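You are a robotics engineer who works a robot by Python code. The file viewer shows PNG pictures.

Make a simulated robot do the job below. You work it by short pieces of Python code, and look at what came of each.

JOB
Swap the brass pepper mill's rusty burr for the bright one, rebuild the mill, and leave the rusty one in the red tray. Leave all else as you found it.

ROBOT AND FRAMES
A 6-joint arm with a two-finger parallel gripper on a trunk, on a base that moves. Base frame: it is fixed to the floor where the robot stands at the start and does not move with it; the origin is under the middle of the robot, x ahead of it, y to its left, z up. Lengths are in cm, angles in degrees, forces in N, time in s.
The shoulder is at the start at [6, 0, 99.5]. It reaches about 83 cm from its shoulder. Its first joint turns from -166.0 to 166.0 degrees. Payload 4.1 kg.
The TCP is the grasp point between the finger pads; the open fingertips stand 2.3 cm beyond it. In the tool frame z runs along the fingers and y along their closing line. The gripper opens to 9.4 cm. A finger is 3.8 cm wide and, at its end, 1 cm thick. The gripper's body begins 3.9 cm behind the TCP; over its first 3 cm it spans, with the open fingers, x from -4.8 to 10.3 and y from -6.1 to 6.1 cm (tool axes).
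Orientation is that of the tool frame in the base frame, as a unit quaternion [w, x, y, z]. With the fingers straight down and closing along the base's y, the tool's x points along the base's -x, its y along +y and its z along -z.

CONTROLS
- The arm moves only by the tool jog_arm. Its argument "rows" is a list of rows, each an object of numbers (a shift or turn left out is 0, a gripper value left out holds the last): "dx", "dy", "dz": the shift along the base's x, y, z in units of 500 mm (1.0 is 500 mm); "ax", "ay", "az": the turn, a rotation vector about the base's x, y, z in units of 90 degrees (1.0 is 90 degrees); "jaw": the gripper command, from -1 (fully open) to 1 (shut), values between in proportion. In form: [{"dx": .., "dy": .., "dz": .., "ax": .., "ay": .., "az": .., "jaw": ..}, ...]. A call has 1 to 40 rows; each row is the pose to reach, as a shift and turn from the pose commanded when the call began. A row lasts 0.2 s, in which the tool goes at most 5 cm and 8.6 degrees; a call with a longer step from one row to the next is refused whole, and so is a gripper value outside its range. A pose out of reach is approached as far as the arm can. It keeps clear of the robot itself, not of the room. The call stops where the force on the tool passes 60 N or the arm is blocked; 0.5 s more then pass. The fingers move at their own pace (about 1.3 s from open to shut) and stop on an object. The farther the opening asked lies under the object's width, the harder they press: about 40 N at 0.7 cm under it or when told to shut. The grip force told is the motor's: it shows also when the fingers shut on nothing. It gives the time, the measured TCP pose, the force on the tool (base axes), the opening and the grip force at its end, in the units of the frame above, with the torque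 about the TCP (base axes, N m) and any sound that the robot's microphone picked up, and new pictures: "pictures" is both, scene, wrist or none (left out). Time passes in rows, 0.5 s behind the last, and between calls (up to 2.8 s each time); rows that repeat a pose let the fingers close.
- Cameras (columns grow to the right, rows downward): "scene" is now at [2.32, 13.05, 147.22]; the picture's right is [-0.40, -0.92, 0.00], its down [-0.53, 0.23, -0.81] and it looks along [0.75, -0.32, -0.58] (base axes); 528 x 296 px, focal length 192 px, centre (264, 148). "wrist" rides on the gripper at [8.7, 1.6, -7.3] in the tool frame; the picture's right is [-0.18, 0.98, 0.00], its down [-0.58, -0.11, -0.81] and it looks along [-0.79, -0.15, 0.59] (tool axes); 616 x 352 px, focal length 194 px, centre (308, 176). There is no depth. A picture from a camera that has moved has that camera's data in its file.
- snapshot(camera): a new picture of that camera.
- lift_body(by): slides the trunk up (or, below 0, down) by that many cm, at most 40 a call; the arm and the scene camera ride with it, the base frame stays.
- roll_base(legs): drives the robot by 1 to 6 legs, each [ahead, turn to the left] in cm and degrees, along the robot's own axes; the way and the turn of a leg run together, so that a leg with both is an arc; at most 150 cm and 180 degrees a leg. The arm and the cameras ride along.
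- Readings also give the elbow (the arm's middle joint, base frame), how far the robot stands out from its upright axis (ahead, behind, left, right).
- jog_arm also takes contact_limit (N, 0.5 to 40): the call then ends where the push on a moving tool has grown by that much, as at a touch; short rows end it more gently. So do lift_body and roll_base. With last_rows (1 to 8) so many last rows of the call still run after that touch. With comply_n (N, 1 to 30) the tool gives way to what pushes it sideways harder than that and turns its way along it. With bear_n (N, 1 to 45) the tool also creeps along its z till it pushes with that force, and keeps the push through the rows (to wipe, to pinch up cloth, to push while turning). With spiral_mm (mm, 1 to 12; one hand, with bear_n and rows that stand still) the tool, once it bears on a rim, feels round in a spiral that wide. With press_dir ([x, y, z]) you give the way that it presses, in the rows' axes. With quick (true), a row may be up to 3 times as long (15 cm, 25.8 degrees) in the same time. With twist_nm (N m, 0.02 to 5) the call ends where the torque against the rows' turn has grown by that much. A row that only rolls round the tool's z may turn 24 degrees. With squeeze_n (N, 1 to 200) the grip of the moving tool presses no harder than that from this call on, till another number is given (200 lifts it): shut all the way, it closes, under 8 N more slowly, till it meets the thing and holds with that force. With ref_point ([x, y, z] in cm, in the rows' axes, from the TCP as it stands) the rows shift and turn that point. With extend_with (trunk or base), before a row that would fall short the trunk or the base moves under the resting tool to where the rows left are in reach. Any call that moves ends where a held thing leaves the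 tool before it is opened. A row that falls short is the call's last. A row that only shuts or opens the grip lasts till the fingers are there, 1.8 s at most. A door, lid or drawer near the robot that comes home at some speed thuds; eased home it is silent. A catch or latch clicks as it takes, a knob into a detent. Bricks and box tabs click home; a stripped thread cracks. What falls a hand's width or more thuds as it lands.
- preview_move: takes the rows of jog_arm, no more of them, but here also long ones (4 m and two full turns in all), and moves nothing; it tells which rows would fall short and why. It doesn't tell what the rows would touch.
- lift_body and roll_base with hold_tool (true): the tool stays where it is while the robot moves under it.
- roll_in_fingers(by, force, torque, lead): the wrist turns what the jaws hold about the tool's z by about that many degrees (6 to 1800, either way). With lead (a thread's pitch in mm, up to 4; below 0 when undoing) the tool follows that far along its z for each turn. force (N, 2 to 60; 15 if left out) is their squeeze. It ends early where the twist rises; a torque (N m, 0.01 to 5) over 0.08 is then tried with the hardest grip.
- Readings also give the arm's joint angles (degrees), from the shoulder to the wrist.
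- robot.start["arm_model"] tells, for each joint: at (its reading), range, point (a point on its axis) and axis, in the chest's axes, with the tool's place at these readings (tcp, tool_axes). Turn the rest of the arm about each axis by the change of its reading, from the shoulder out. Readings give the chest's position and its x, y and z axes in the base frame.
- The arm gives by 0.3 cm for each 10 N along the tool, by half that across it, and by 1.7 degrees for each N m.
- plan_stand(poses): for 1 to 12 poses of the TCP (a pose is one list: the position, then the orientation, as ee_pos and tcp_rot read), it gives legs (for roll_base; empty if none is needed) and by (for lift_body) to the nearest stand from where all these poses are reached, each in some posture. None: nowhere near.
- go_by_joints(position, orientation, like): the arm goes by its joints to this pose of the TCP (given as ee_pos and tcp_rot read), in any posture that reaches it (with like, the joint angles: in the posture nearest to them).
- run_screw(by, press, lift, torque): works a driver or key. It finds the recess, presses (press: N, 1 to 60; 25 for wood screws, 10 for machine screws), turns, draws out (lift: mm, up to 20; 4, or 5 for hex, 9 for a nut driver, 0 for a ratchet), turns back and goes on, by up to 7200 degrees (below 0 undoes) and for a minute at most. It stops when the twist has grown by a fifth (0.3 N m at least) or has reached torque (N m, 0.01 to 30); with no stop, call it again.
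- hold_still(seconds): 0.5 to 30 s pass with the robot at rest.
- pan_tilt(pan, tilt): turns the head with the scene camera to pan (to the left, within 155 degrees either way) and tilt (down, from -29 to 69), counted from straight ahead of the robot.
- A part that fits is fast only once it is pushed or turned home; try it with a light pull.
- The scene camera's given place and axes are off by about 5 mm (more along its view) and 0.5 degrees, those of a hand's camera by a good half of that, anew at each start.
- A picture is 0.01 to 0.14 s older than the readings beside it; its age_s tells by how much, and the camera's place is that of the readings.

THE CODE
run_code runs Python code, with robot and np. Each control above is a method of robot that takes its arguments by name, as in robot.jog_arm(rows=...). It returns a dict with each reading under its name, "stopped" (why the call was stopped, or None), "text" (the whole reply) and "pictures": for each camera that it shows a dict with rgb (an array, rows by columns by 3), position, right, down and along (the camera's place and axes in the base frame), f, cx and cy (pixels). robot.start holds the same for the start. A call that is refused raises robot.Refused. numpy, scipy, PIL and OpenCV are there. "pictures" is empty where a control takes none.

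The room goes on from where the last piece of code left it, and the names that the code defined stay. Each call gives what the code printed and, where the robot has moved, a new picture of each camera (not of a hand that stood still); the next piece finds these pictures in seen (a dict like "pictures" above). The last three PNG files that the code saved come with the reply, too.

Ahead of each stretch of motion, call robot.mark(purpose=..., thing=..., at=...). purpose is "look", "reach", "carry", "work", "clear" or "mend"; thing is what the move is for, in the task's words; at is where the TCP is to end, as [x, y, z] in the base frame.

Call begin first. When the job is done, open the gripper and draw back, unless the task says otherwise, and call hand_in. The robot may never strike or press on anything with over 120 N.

Request:
begin()

```text
The code runs in /workdir/runs/start0.
time_s: 0.0
ee_pos: [41.2, -12.4, 98.19]
tcp_rot: [-0.001, 0.0, 1.0, 0.0]
wrist_force: [0.3, -0.7, -0.1]
ft_torque: [0.02, -0.02, 0.03]
grip_width: 9.42
grip_force: 0.0
joint angles: [19.5, 5.6, 0.0, 115.7, 0.0, 58.7, -19.5]
elbow: [12.21, -2.04, 130.16]
trunk travel left (down, up): [-42.5, 16.5]
robot x, y, heading: [0.09, -0.32, 0.1]
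stands out: [46.2, 25.5, 26.8, 26.8]
chest position: [0.01, -0.11, 99.51]
chest axes: [[1.0, 0.0, 0.0], [0.0, 1.0, 0.0], [0.0, 0.0, 1.0]]
head pan, tilt: [-23.4, 35.6]
at 0 s; pictures: scene, wrist
```

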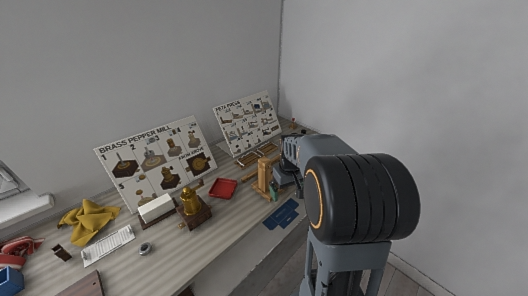

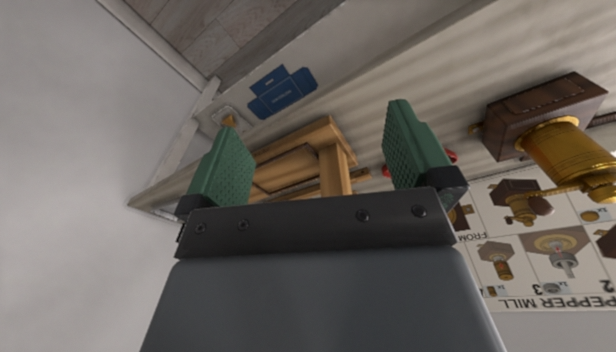

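```python
import numpy as np, cv2
from PIL import Image
print(robot.start.keys())
for k,v in robot.start.items():
    if k not in('pictures','text'): print(k, v)
for c,p in robot.start['pictures'].items():
    print(c,{k:v for k,v in p.items() if k!='rgb'})
def save(p,name,box=None,s=3):
    im=p['rgb'] if isinstance(p,dict) else p
    if box is not None:
        x0,y0,x1,y1=box; im=im[y0:y1,x0:x1]
    im=cv2.resize(np.ascontiguousarray(im),None,fx=s,fy=s,interpolation=cv2.INTER_CUBIC)
    Image.fromarray(im).save(name)
save(robot.start['pictures']['scene'],'a.png',(60,90,320,296),5)
save(robot.start['pictures']['wrist'],'b.png',(400,40,616,330),4)
```

```text
dict_keys(['stopped', 'text', 'time_s', 'ee_pos', 'tcp_rot', 'wrist_force', 'ft_torque', 'grip_width', 'grip_force', 'joint angles', 'elbow', 'trunk travel left (down, up)', 'robot x, y, heading', 'stands out', 'chest position', 'chest axes', 'head pan, tilt', 'pictures', 'arm_model'])
stopped None
time_s 0.0
ee_pos [41.2, -12.4, 98.19]
tcp_rot [-0.001, 0.0, 1.0, 0.0]
wrist_force [0.3, -0.7, -0.1]
ft_torque [0.02, -0.02, 0.03]
grip_width 9.42
grip_force 0.0
joint angles [19.5, 5.6, 0.0, 115.7, 0.0, 58.7, -19.5]
elbow [12.21, -2.04, 130.16]
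trunk travel left (down, up) [-42.5, 16.5]
robot x, y, heading [0.09, -0.32, 0.1]
stands out [46.2, 25.5, 26.8, 26.8]
chest position [0.01, -0.11, 99.51]
chest axes [[1.0, 0.0, 0.0], [0.0, 1.0, 0.0], [0.0, 0.0, 1.0]]
head pan, tilt [-23.4, 35.6]
arm_model {'at': [19.53, 5.57, 0.0, 115.74, 0.0, 58.7, -19.53], 'range': [[-164.0, 164.0], [-84.0, 118.0], [0.0, 0.0], [2.0, 147.0], [-164.0, 164.0], [-115.0, 115.0], [-172.0, 172.0]], 'point': [[6.0, 0.0, -16.08], [6.0, 0.0, 0.01], [6.86, -0.31, 9.33], [12.25, -2.22, 30.72], [22.71, -5.93, 28.22], [41.15, -12.47, 16.32], [41.15, -12.47, 9.32]], 'axis': [[0.0, 0.0, -1.0], [0.3343, 0.9425, 0.0], [0.0, 0.0, 0.0], [0.3343, 0.9425, 0.0], [0.8053, -0.2856, -0.5196], [0.3343, 0.9425, 0.0], [0.0, 0.0, -1.0]], 'slides': [False, False, False, False, False, False, False], 'tcp': [41.15, -12.47, -1.38], 'tool_axes': [[-1.0, 0.0, 0.0], [0.0, 1.0, 0.0], [0.0, 0.0, -1.0]]}
scene {'position': array([  2.32,  13.05, 147.22]), 'right': array([-0.3968, -0.9179,  0.    ]), 'down': array([-0.5342,  0.2309, -0.8132]), 'along': array([ 0.7464, -0.3227, -0.582 ]), 'f': 192.0, 'cx': 264.0, 'cy': 148.0, 'age_s': 0.094}
wrist {'position': array([ 32.47, -10.83, 105.52]), 'right': array([ 1.838e-01,  9.830e-01, -5.000e-04]), 'down': array([ 0.5826, -0.1086,  0.8055]), 'along': array([ 0.7917, -0.1483, -0.5926]), 'f': 193.6, 'cx': 308.0, 'cy': 176.0, 'age_s': 0.093}
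at 0 s; pictures: a.png, b.png
```

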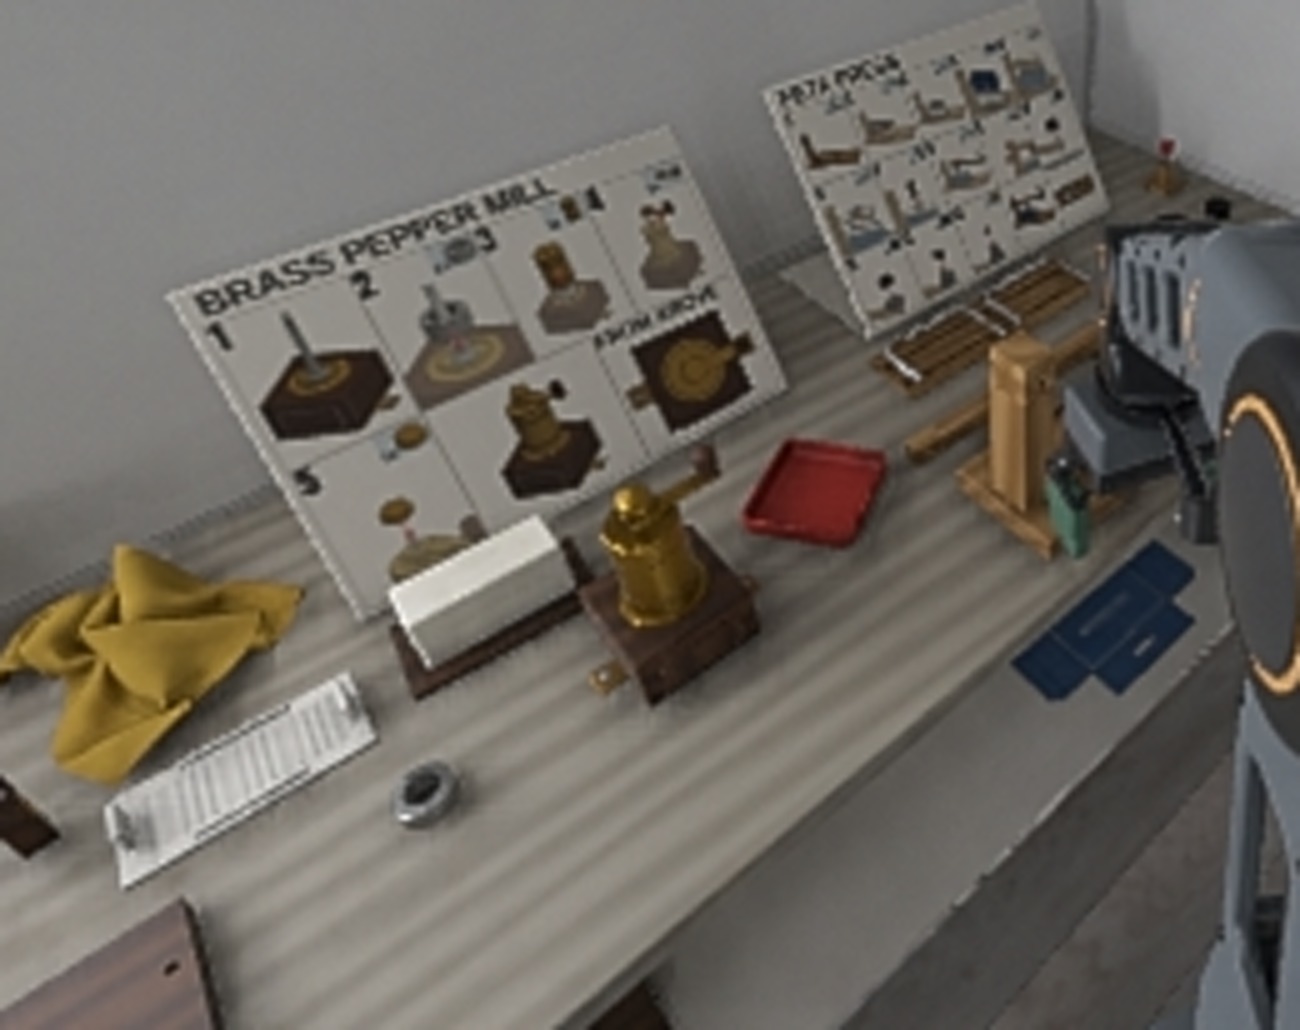

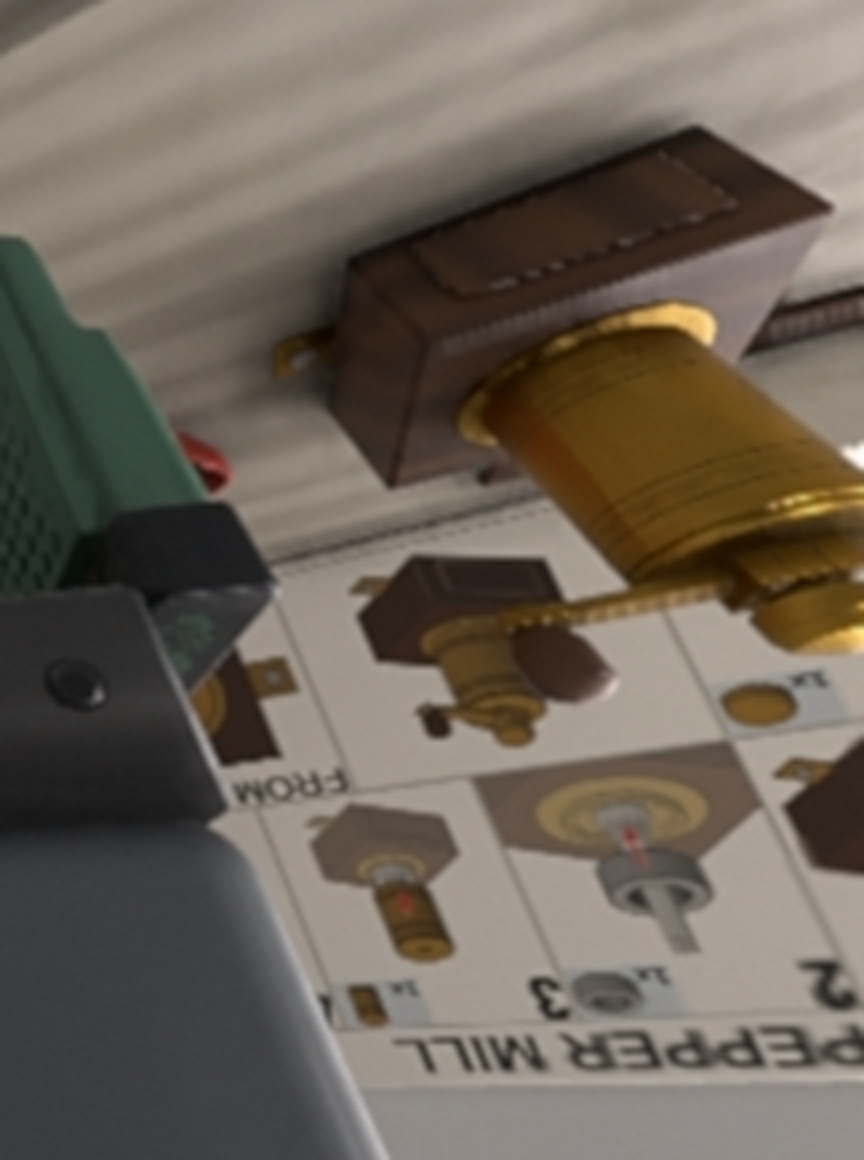

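```python
def ray(p,u,v):
    d=np.array(p['along'])+np.array(p['right'])*(u-p['cx'])/p['f']+np.array(p['down'])*(v-p['cy'])/p['f']
    return np.array(p['position'],float),d/np.linalg.norm(d)
def tri(*obs):
    A=np.zeros((3,3));b=np.zeros(3);R=[]
    for p,u,v in obs:
        o,d=ray(p,u,v);M=np.eye(3)-np.outer(d,d);A+=M;b+=M@o;R.append((o,M))
    x=np.linalg.solve(A,b)
    return x.round(2),[round(float(np.linalg.norm(M@(x-o))),2) for o,M in R]
def onz(p,u,v,z):
    o,d=ray(p,u,v);return (o+d*(z-o[2])/d[2]).round(2)
def proj(p,X):
    d=np.array(X,float)-np.array(p['position']);z=d@np.array(p['along'])
    return np.array([p['cx']+p['f']*(d@np.array(p['right']))/z,p['cy']+p['f']*(d@np.array(p['down']))/z])
S0=robot.start['pictures']['scene'];W0=robot.start['pictures']['wrist']
s=lambda x,y:(S0,60+x/5-.5,90+y/5-.5)
w=lambda x,y:(W0,400+x/4-.5,40+y/4-.5)
print('base top front-left',tri(s(648,668),w(832,208)))
print('base bottom front-left',tri(s(655,705),w(697,127)))
print('base top front-right',tri(s(752,597),w(428,348)))
print('base bottom front-right',tri(s(760,628),w(349,260)))
print('base top back-right',tri(s(690,525),w(392,488)))
print('knob',tri(s(705,462),w(565,662)))
print('nut',tri(s(630,500),w(830,615)))
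save(W0['rgb'][::-1,::-1],'b.png',(0,20,200,200),6)
save(S0,'a.png',(90,110,225,225),9)
```

```text
base top front-left (array([51.34, 21.93, 83.66]), [0.11, 0.11])
base bottom front-left (array([51.78, 22.51, 78.3 ]), [0.02, 0.02])
base top front-right (array([55.16, 13.7 , 83.27]), [0.32, 0.32])
base bottom front-right (array([55.5 , 13.77, 78.16]), [0.08, 0.08])
base top back-right (array([64.24, 17.26, 83.21]), [0.06, 0.06])
knob (array([60.06, 14.66, 93.7 ]), [0.03, 0.03])
nut (array([58.35, 20.31, 93.61]), [0.06, 0.06])
at 0 s; pictures: b.png, a.png
```

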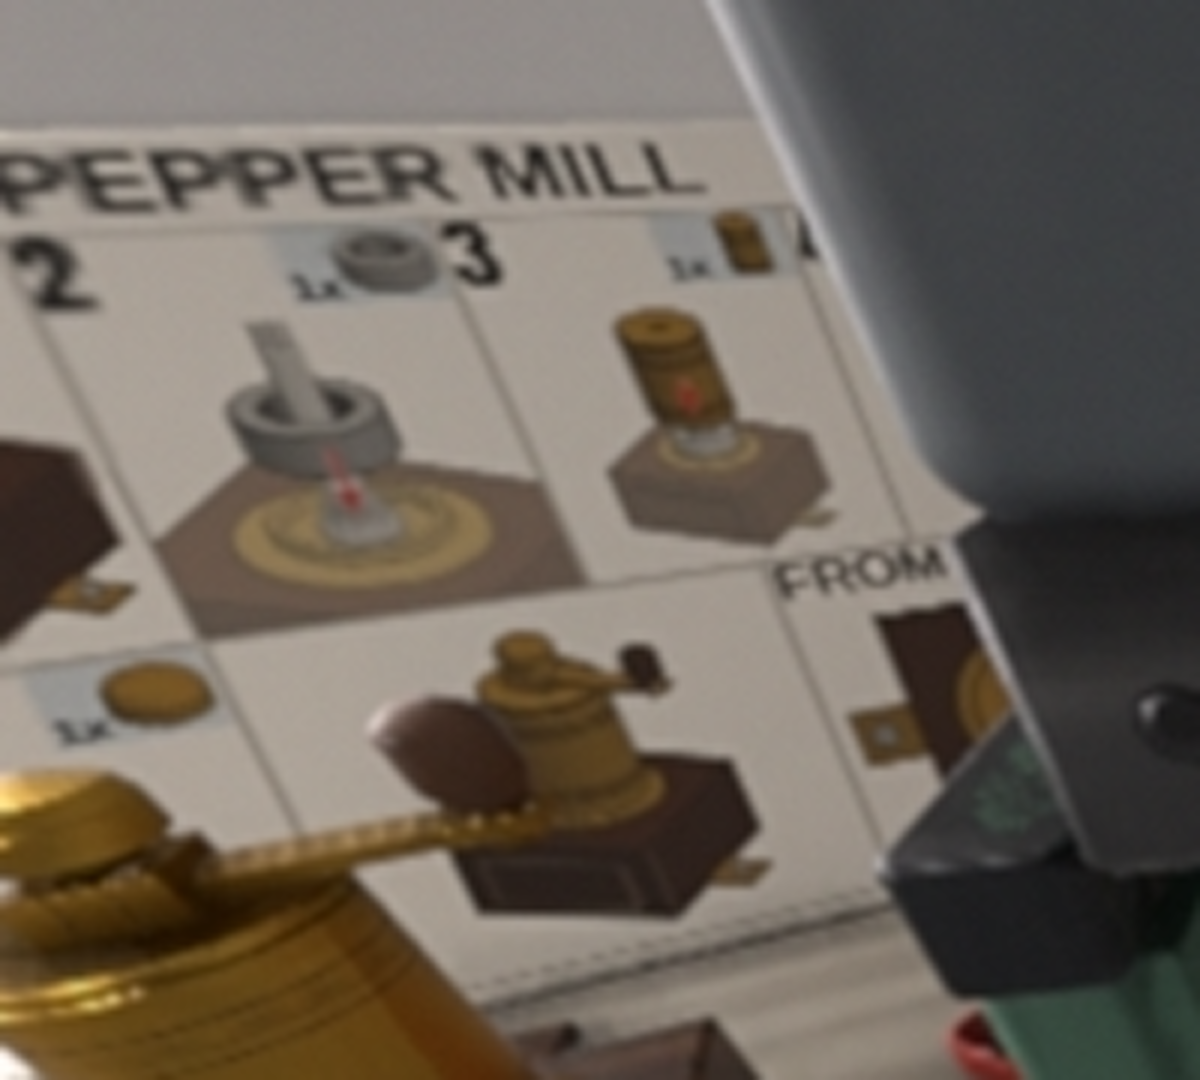

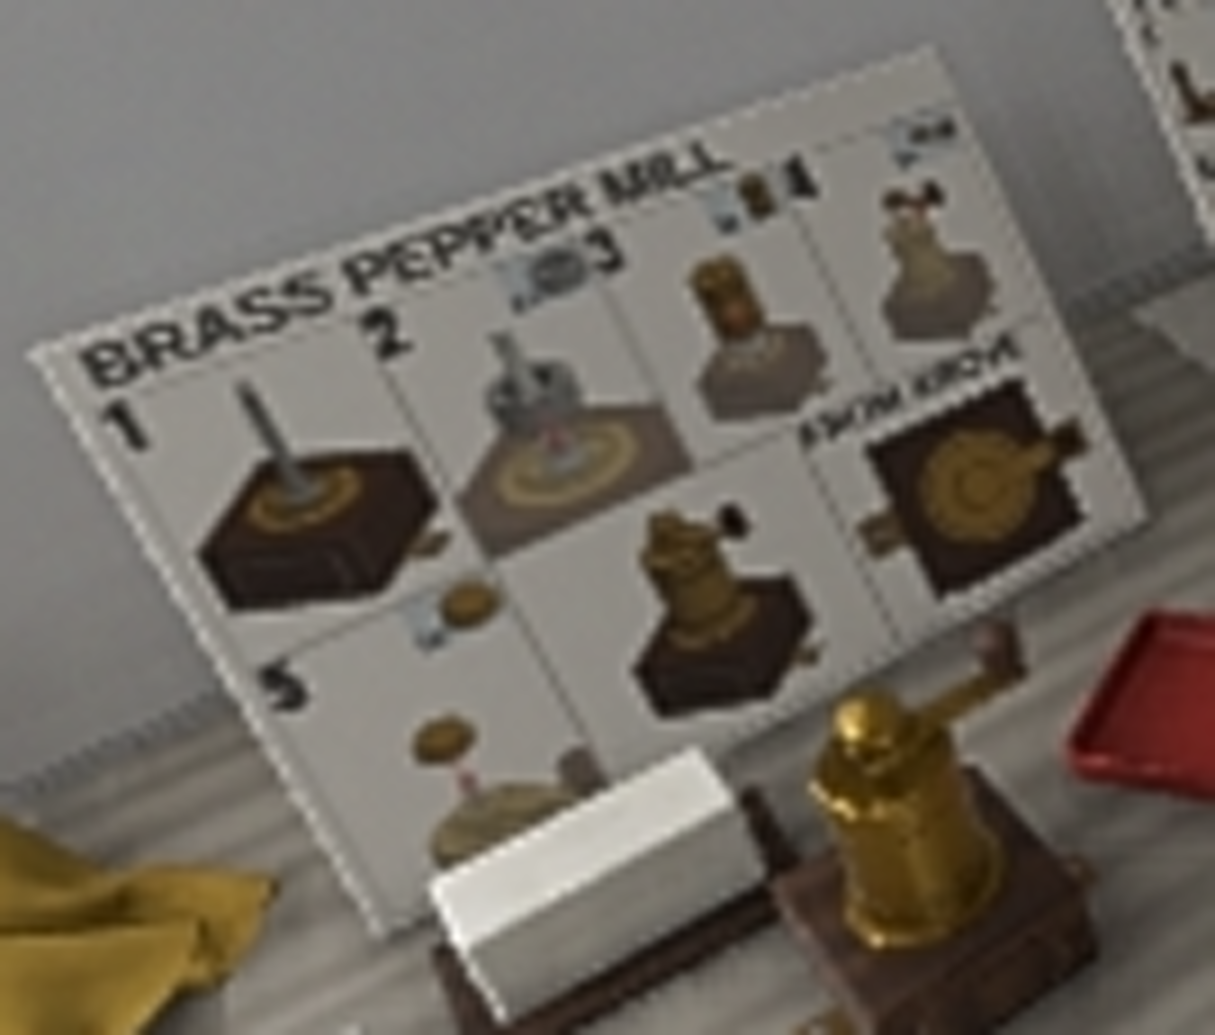

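```python
robot.mark(purpose="look",thing="brass pepper mill",at=[41.2,-12.4,98.2])
r=robot.pan_tilt(pan=12,tilt=48)
S1=r['pictures']['scene']
print(r['text'])
save(S1,'a.png',None,3)
save(S1,'b.png',(170,60,370,220),7)
```

```text
time_s: 1.4
ee_pos: [41.2, -12.4, 98.19]
tcp_rot: [-0.001, 0.0, 1.0, 0.0]
wrist_force: [-0.5, 0.1, -0.3]
ft_torque: [-0.02, -0.02, -0.01]
grip_width: 9.42
grip_force: 0.0
joint angles: [19.5, 5.6, 0.0, 115.7, 0.0, 58.7, -19.5]
elbow: [12.21, -2.04, 130.16]
trunk travel left (down, up): [-42.5, 16.5]
robot x, y, heading: [0.09, -0.32, 0.1]
stands out: [46.2, 25.5, 29.3, 26.8]
chest position: [0.01, -0.11, 99.51]
chest axes: [[1.0, 0.0, 0.0], [0.0, 1.0, 0.0], [0.0, 0.0, 1.0]]
head pan, tilt: [12.0, 48.0]
at 1 s; pictures: scene, wrist, a.png, b.png
```

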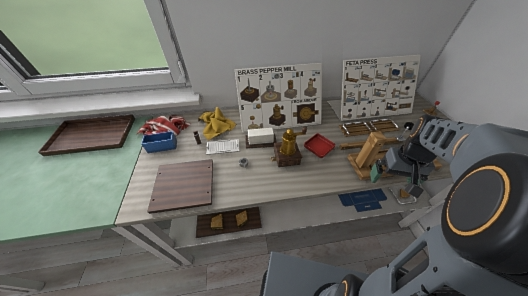

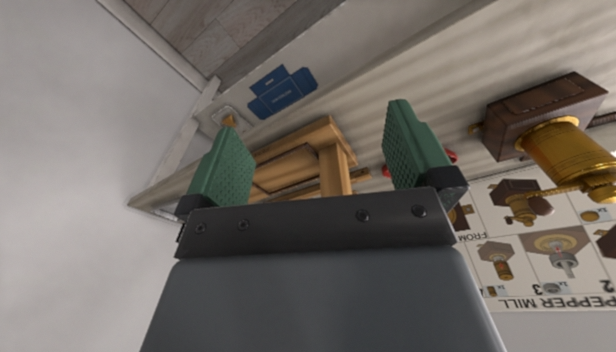

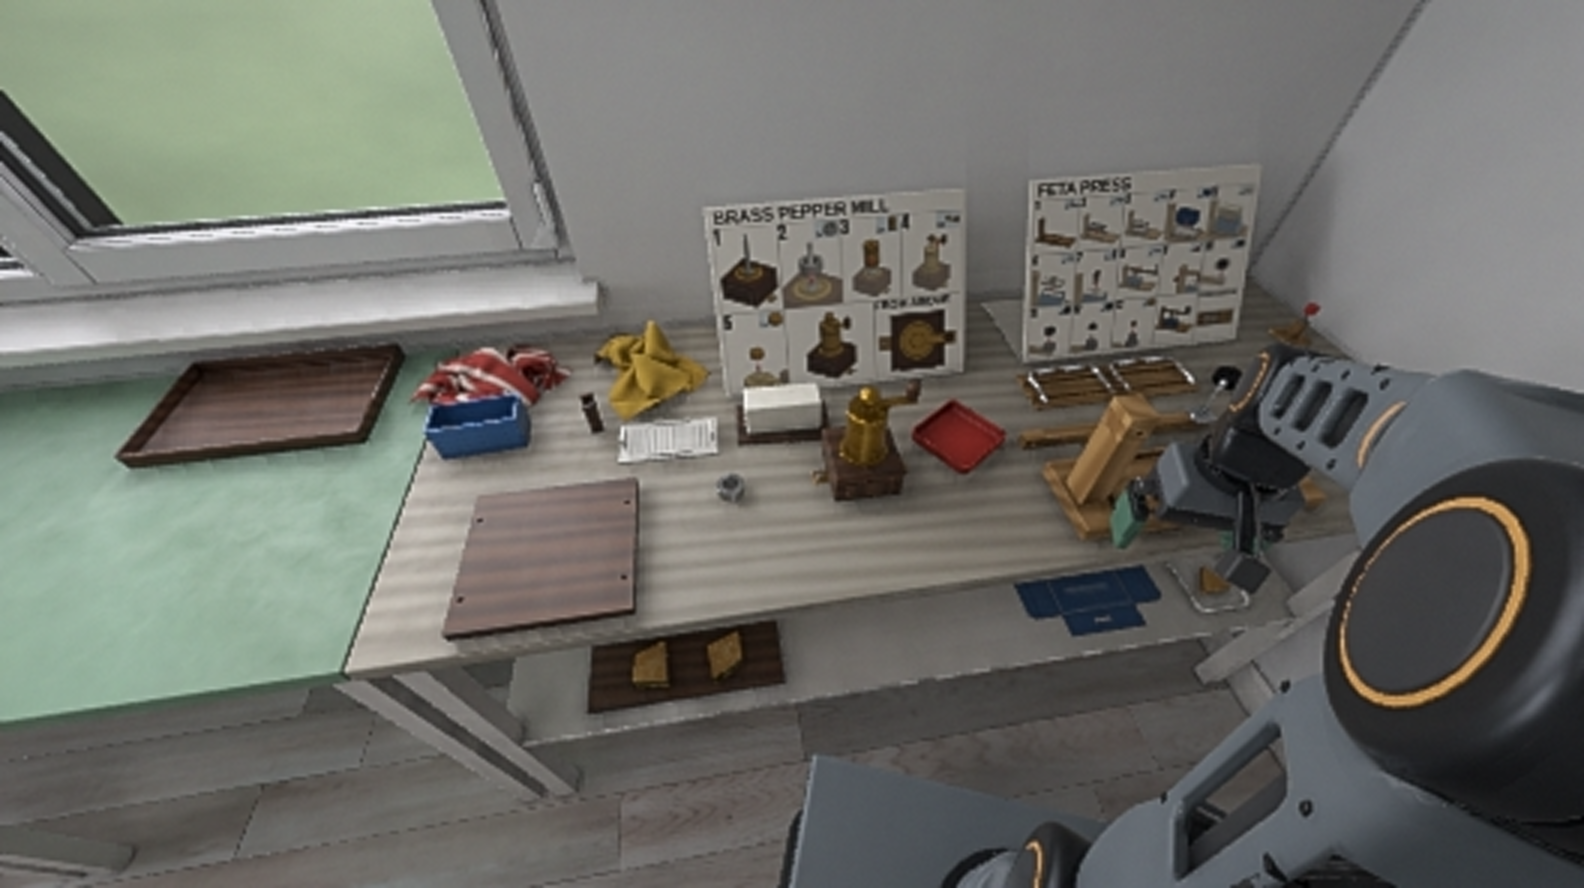

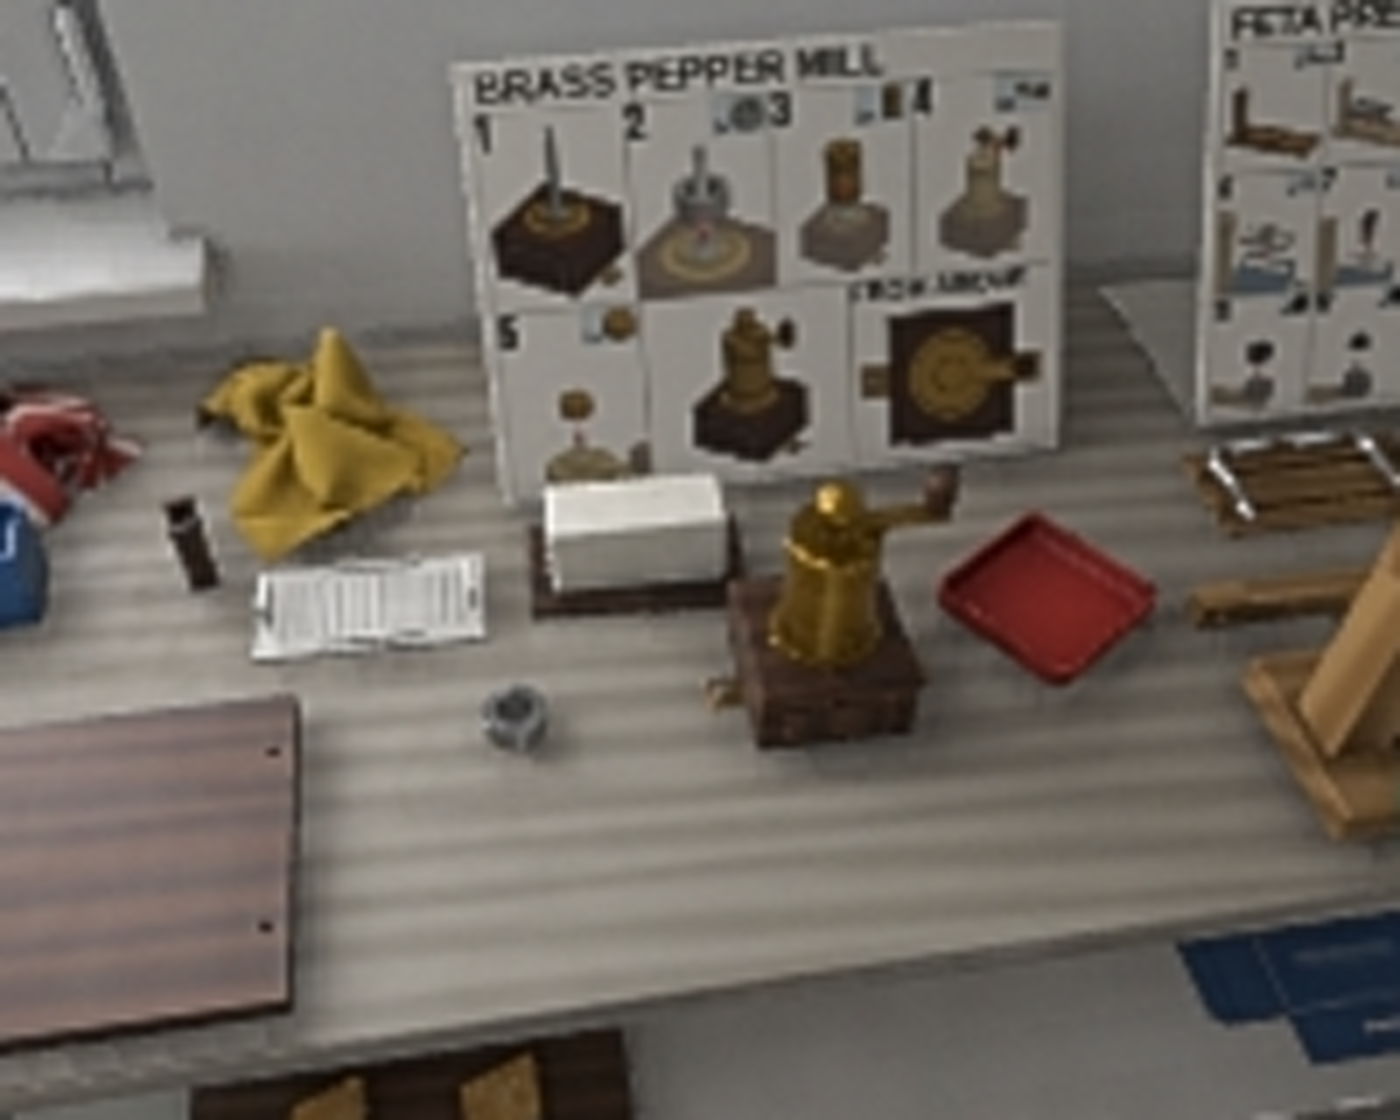

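```python
s1=lambda x,y:(S1,170+(x+.5)/7-.5,60+(y+.5)/7-.5)
ZB=78.2
for n,(x,y,z) in dict(burr=(515,712,ZB+1.4),tray_l=(940,598,ZB+1.5),tray_t=(1035,512,ZB+1.5),tray_r=(1157,598,ZB+1.5),tray_b=(1058,682,ZB+1.5),
  edge1=(300,1045,ZB),edge2=(1380,888,ZB),boardTR=(297,697,ZB+1.5),boardBR=(290,1000,ZB+1.5),cardL=(510,505,ZB),cardR=(1057,447,ZB),
  butterL=(532,612,ZB),butterR=(735,600,ZB),press1=(1250,670,ZB+2),press2=(1335,825,ZB+1),millFL=(760,745,ZB),millFR=(912,732,ZB),nut=(838,500,93.6),knob=(940,492,93.7)).items():
    print(n,onz(*s1(x,y),z))
print('nut',tri(s1(838,500),w(830,615),s(630,500)))
print('cardTL',tri(s1(452,65),s(167,293)),'cardTR',tri(s1(1060,22),s(668,127)))
print('presstop',tri((S1,1128/3,400/3),s(1020,345)))
from scipy.spatial.transform import Rotation as Rot
def q_down(yaw):
    R=Rot.from_euler('z',yaw,degrees=True)*Rot.from_quat([0,1,0,0])
    x,y,z,w_=R.as_quat();return [w_,x,y,z]
for yaw in (0,22,-30,60):
  print(yaw,robot.plan_stand(poses=[[58,20,94]+q_down(yaw),[58,20,110]+q_down(yaw),[49,36,80]+q_down(yaw),[67,5,82]+q_down(yaw),[45,15,80]+q_down(yaw)])['text'])
```

```text
burr [50.46 37.84 79.6 ]
tray_l [65.54 12.75 79.7 ]
tray_t [75.31  6.76 79.7 ]
tray_r [68.54 -1.41 79.7 ]
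tray_b [59.79  4.95 79.7 ]
edge1 [27.89 43.12 78.2 ]
edge2 [ 49.46 -13.51  78.2 ]
boardTR [48.71 51.47 79.7 ]
boardBR [29.53 44.02 79.7 ]
cardL [69.82 43.93 78.2 ]
cardR [84.62  5.04 78.2 ]
butterL [59.98 39.51 78.2 ]
butterR [63.91 26.28 78.2 ]
press1 [62.86 -6.78 80.2 ]
press2 [ 52.61 -11.07  79.2 ]
millFL [52.14 22.66 78.2 ]
millFR [55.11 13.53 78.2 ]
nut [58.48 20.09 93.6 ]
knob [60.22 14.52 93.7 ]
nut (array([58.28, 20.2 , 93.69]), [0.13, 0.11, 0.1])
cardTL (array([ 84.11,  49.88, 103.84]), [0.06, 0.06]) cardTR (array([ 96.06,  10.79, 105.1 ]), [0.07, 0.07])
presstop (array([ 65.54, -13.94,  92.27]), [0.15, 0.15])
0 legs: [[15.0, 0.0]]
by: 0.0
22 legs: [[15.0, 0.0]]
by: 0.0
-30 legs: [[15.0, 0.0]]
by: 0.0
60 legs: [[15.0, 0.0]]
by: 0.0
at 1 s; pictures: scene, wrist
```

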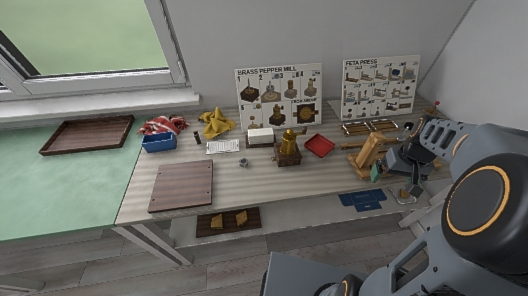

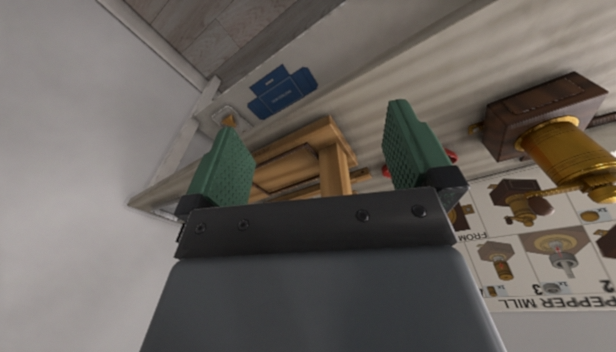

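```python
def Rq(q): return Rot.from_quat([q[1],q[2],q[3],q[0]])
st=robot.start
Rt=Rq(st['tcp_rot']).as_matrix();pt=np.array(st['ee_pos'])
WT={k:(Rt.T@np.array(W0[k])) for k in('right','down','along')};WT['position']=Rt.T@(np.array(W0['position'])-pt)
for k in('f','cx','cy'):WT[k]=W0[k]
print(WT)
WM={k:(v*np.array([1,-1,1]) if isinstance(v,np.ndarray) else v) for k,v in WT.items()}
save(W0,'a.png',(130,80,520,352),4)
save(S1,'b.png',(355,100,455,205),10)
save(S0,'c.png',(255,120,325,215),10)
```

```text
{'right': array([-1.83800632e-01,  9.83000000e-01,  1.32399368e-04]), 'down': array([-0.58098784, -0.1086    , -0.80666359]), 'along': array([-0.79288362, -0.1483    ,  0.59101542]), 'position': array([ 8.74464253,  1.57      , -7.31252536]), 'f': 193.6, 'cx': 308.0, 'cy': 176.0}
at 1 s; pictures: a.png, b.png, c.png
```

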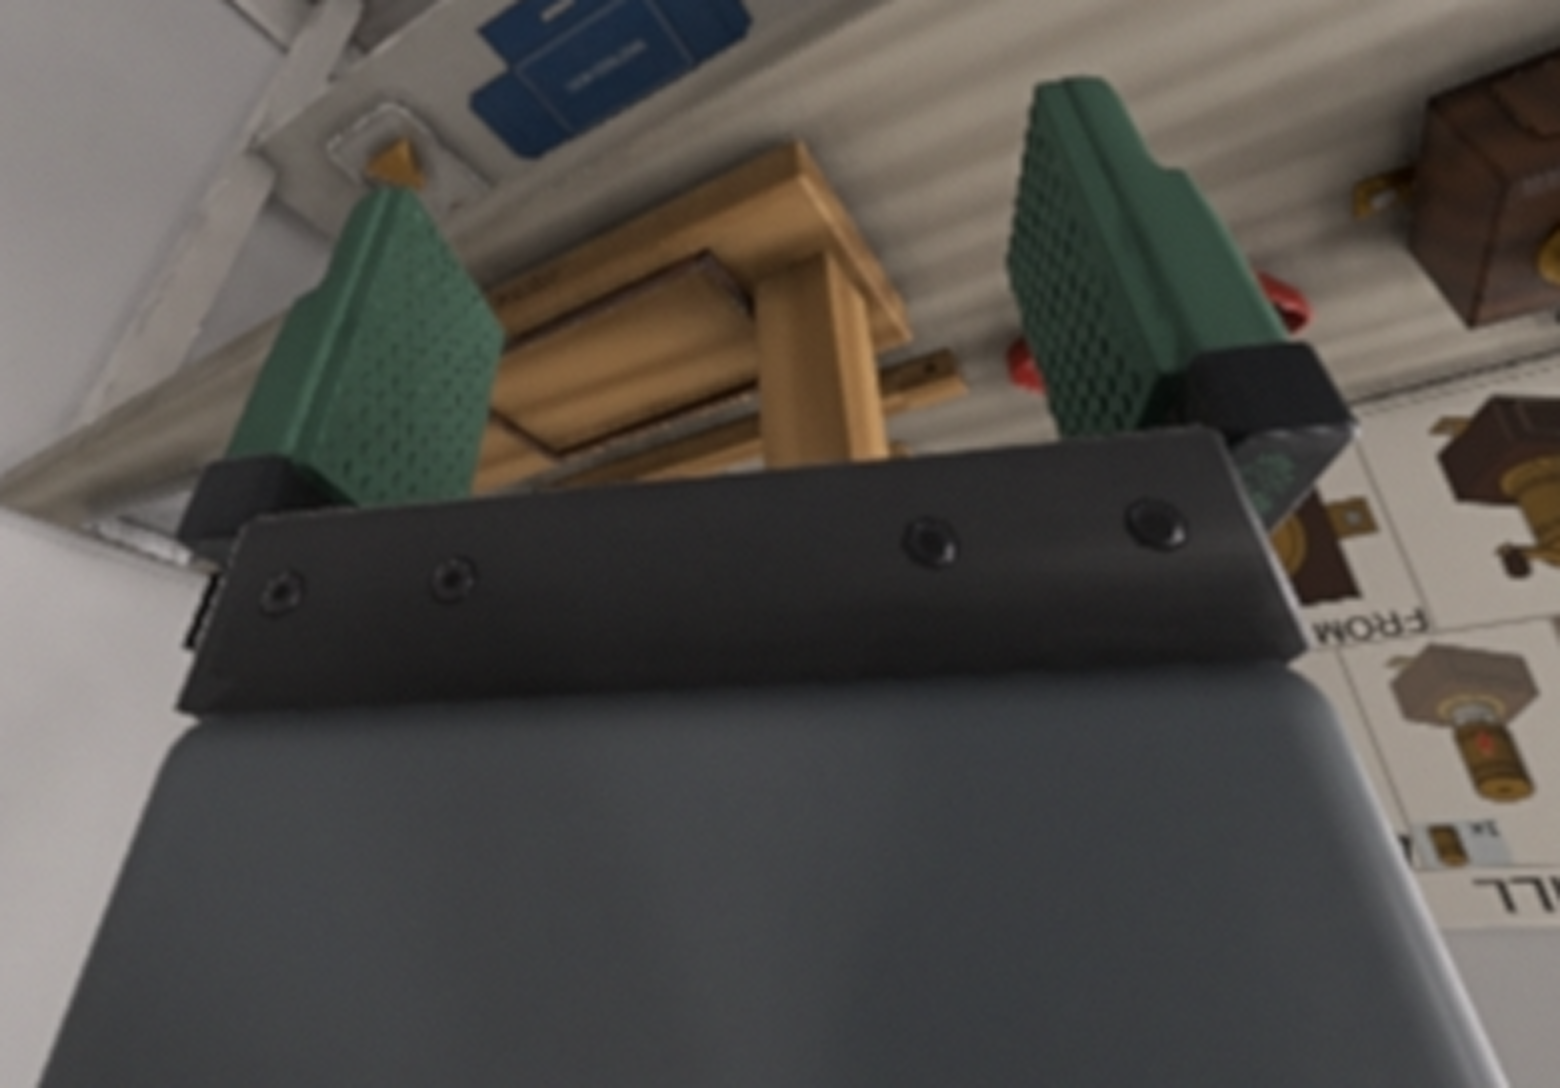

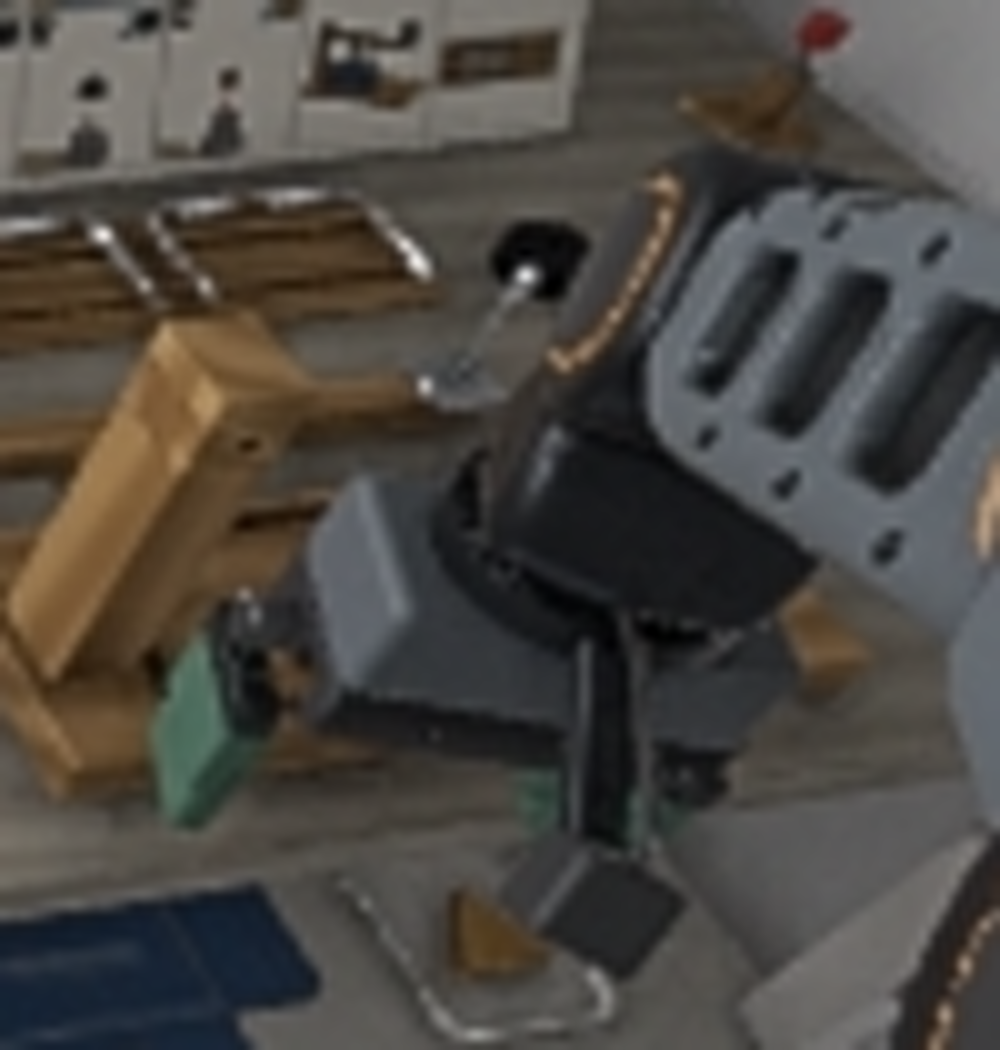

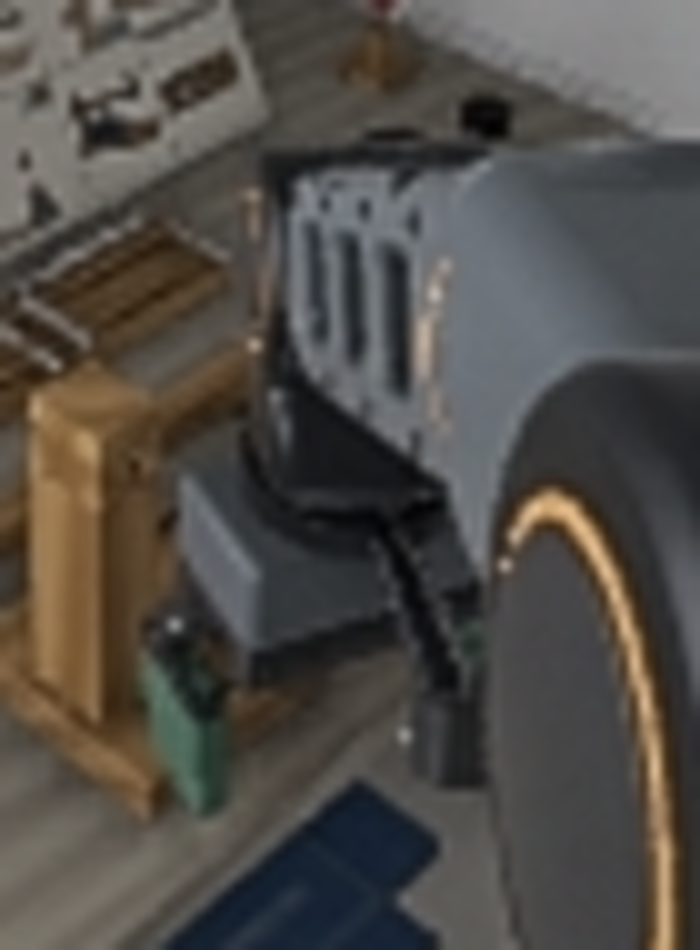

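```python
a=lambda x,y:(130+(x+.5)/4-.5,80+(y+.5)/4-.5)
for n,(L,R_) in dict(tipnear=((397,187),(1035,88)),tipfar=((503,335),(1008,262)),railfront=((247,520),(1215,426)),railback=((178,708),(1308,650)),screw1=((281,592),(1156,523)),screw2=((453,578),(930,540)),blk=((210,462),(1305,343))).items():
    print(n,tri((WM,*a(*L)),(WT,*a(*R_))))
def ony(p,u,v,y):
    o,d=ray(p,u,v);return (o+d*(y-o[1])/d[1]).round(2)
print(ony(WT,*a(397,187),-4.71),ony(WT,*a(503,335),-4.71),ony(WT,*a(1035,88),4.71),ony(WT,*a(1008,262),4.71))
b=lambda x,y:(S1,355+(x+.5)/10-.5,100+(y+.5)/10-.5)
c=lambda x,y:(S0,255+(x+.5)/10-.5,120+(y+.5)/10-.5)
def T(X): return (Rt.T@(np.array(X)-pt)).round(2)
for n,o in dict(topnear=(b(410,612),c(258,568)),topfar=(b(362,480),c(183,470)),botnear=(b(345,690),c(245,648))).items():
    x,e=tri(*o);print(n,T(x),e,T(onz(*o[0],98.19+9.0)),T(onz(*o[0],98.19+5.4)))
```

```text
tipnear (array([1.75, 4.84, 2.47]), [0.02, 0.02])
tipfar (array([-2.89,  5.21,  3.44]), [0.09, 0.09])
railfront (array([ 1.92,  5.06, -3.36]), [0.02, 0.02])
railback (array([ 1.9 ,  5.01, -5.4 ]), [0.01, 0.01])
screw1 (array([ 2.01,  4.22, -4.31]), [0.01, 0.01])
screw2 (array([ 2.05,  2.3 , -4.32]), [0.01, 0.01])
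blk (array([ 1.26,  6.62, -2.06]), [0.02, 0.02])
[ 1.9  -4.71  2.28] [-2.1  -4.71  2.58] [2.02 4.71 2.07] [-1.21  4.71  1.99]
topnear [ 3.52  4.91 -9.69] [0.09, 0.09] [ 2.98  4.45 -8.99] [-0.45  1.97 -5.4 ]
topfar [-0.98  5.13 -9.82] [0.2, 0.2] [-1.58  4.62 -9.  ] [-5.44  2.16 -5.41]
botnear [ 4.66  5.79 -7.78] [0.14, 0.14] [ 5.91  6.58 -8.99] [ 2.75  4.31 -5.39]
at 1 s; pictures: none, as the robot has not moved
```

```python
from scipy.optimize import least_squares
AM=st['arm_model'];Q0=np.array(AM['at']);PT=np.array(AM['point']);AX=np.array(AM['axis']);RG=np.array(AM['range'])
def fk(q,full=False):
    R=np.eye(3);p=np.zeros(3);pts=[]
    for i in range(7):
        pts.append(R@PT[i]+p)
        if i==2: continue
        Ri=Rot.from_rotvec(AX[i]/np.linalg.norm(AX[i])*np.radians(q[i]-Q0[i])).as_matrix()
        p=p+R@(PT[i]-Ri@PT[i]);R=R@Ri
    out=(R@np.array(AM['tcp'])+p,R@np.array(AM['tool_axes']).T)
    return out+(pts,) if full else out
idx=[0,1,3,4,5,6]
def ik(P,R,q0):
    def f(x):
        q=np.zeros(7);q[idx]=x;p,Rr=fk(q)
        return np.r_[p-P,20*Rot.from_matrix(Rr@R.T).as_rotvec()]
    o=least_squares(f,np.clip(np.array(q0,float)[idx],RG[idx,0]+.01,RG[idx,1]-.01),bounds=(RG[idx,0],RG[idx,1]))
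    q=np.zeros(7);q[idx]=o.x;return q,np.linalg.norm(o.fun)
def ori(yaw,tilt=0):
    # yaw 0: camera toward -x.  tilt>0: camera side goes up
    return (Rot.from_euler('z',yaw,degrees=True)*Rot.from_quat([0,1,0,0])*Rot.from_euler('y',tilt,degrees=True)).as_matrix()
print(ori(0,45).round(2))
adv=9
for name,(n,t,z) in dict(mill=(61.6,-1.9,86.5),millup=(61.6,-1.9,99),tray=(64.9,-18.5,82),burr=(60.6,17.4,81.4)).items():
  for yaw in (45,70,90,110,135,-90):
    q,e=ik(np.array([n-adv,t,z-99.5]),ori(yaw,47),[0,20,0,100,0,60,-yaw*0.7])
    print(name,yaw,q.round(0),round(e,2))
for yaw in (0,90,-90):
  for P in [(61.6,-1.9,95),(61.6,-1.9,106),(50,-11,86),(50,10,81)]:
    q,e=ik(np.array(P)-[adv,0,99.5],ori(yaw),[0,20,0,100,0,60,0]);print(yaw,P,q.round(0),round(e,2))
```

```text
[[-0.71  0.   -0.71]
 [ 0.    1.    0.  ]
 [ 0.71  0.   -0.71]]
mill 45 [ -7.  52.   0.  74. -27.  94. -29.] 0.0
mill 70 [-11.  46.   0.  87. -39.  79. -40.] 0.0
mill 90 [-13.  40.   0.  98. -51.  67. -45.] 0.0
mill 110 [-14.  34.   0. 110. -65.  53. -48.] 0.0
mill 135 [-11.  27.   0. 121. -90.  37. -45.] 0.0
mill -90 [18. 41.  0. 96. 48. 70. 44.] 0.0
millup 45 [ -7.  42.   0.  70. -28. 107. -36.] 0.0
millup 70 [-11.  34.   0.  83. -39.  91. -49.] 0.0
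millup 90 [-13.  27.   0.  95. -47.  78. -58.] 0.0
millup 110 [-14.  20.   0. 106. -55.  62. -66.] 0.0
millup 135 [-11.  11.   0. 118. -66.  42. -76.] 0.0
millup -90 [18. 29.  0. 92. 45. 81. 56.] 0.0
tray 45 [  9.  64.   0.  59. -36.  89. -42.] 0.0
tray 70 [  7.  55.   0.  78. -49.  70. -49.] 0.0
tray 90 [  6.  48.   0.  92. -63.  55. -51.] 0.0
tray 110 [  8.  43.   0. 103. -81.  41. -50.] 0.0
tray 135 [  13.   38.    0.  112. -118.   26.  -36.] 0.0
tray -90 [32. 63.  0. 63. 38. 86. 44.] 0.0
burr 45 [-26.  68.   0.  54. -14. 103. -17.] 0.0
burr 70 [-31.  62.   0.  66. -28.  92. -30.] 0.0
burr 90 [-34.  56.   0.  78. -38.  80. -38.] 0.0
burr 110 [-36.  50.   0.  90. -50.  67. -42.] 0.0
burr 135 [-36.  43.   0. 105. -69.  51. -44.] 0.0
burr -90 [ -6.  44.   0. 103.  66.  53.  44.] 0.0
0 (61.6, -1.9, 95) [ 2. 24.  0. 97. -0. 59. -2.] 0.0
0 (61.6, -1.9, 106) [ 2. 18.  0. 86.  0. 76. -2.] 0.0
0 (50, -11, 86) [ 17.  18.   0. 124.  -0.  38. -17.] 0.0
0 (50, 10, 81) [-16.  25.   0. 125.   0.  30.  16.] 0.0
90 (61.6, -1.9, 95) [  2.  24.   0.  97.  -0.  59. -92.] 0.0
90 (61.6, -1.9, 106) [  2.  18.   0.  86.  -0.  76. -92.] 0.0
90 (50, -11, 86) [  17.   18.    0.  124.   -0.   38. -107.] 0.0
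90 (50, 10, 81) [-16.  25.   0. 125.   0.  30. -74.] 0.0
-90 (61.6, -1.9, 95) [ 2. 24.  0. 97. -0. 59. 88.] 0.0
-90 (61.6, -1.9, 106) [ 2. 18.  0. 86. -0. 76. 88.] 0.0
-90 (50, -11, 86) [ 17.  18.   0. 124.   0.  38.  73.] 0.0
-90 (50, 10, 81) [-16.  25.   0. 125.   0.  30. 106.] 0.0
at 1 s; pictures: none, as the robot has not moved
```

```python
robot.mark(purpose="reach",thing="brass pepper mill",at=[51.7,4.8,98.2])
r=robot.roll_base(legs=[[9,21]])
print(r['text'])
S2=r['pictures']['scene']
W2=robot.snapshot(camera='wrist')['pictures']['wrist']
save(W2['rgb'][::-1,::-1],'a.png',(0,0,308,352),4)
save(S2,'b.png',(180,50,400,230),6)
```

```text
time_s: 3.0
ee_pos: [51.53, 5.24, 98.15]
tcp_rot: [-0.001, -0.189, 0.982, 0.0]
wrist_force: [-0.2, 0.8, 0.1]
ft_torque: [0.02, -0.01, 0.02]
grip_width: 9.42
grip_force: 0.0
joint angles: [19.5, 5.6, 0.0, 115.7, 0.0, 58.7, -19.5]
elbow: [20.92, 4.17, 130.17]
trunk travel left (down, up): [-42.5, 16.5]
robot x, y, heading: [8.83, 1.63, 21.8]
stands out: [46.2, 26.0, 29.3, 26.8]
chest position: [8.63, 1.75, 99.43]
chest axes: [[0.9291, 0.3698, 0.0003], [-0.3698, 0.9291, 0.0], [-0.0003, -0.0001, 1.0]]
head pan, tilt: [12.0, 48.0]
at 3 s; pictures: scene, wrist, a.png, b.png
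```

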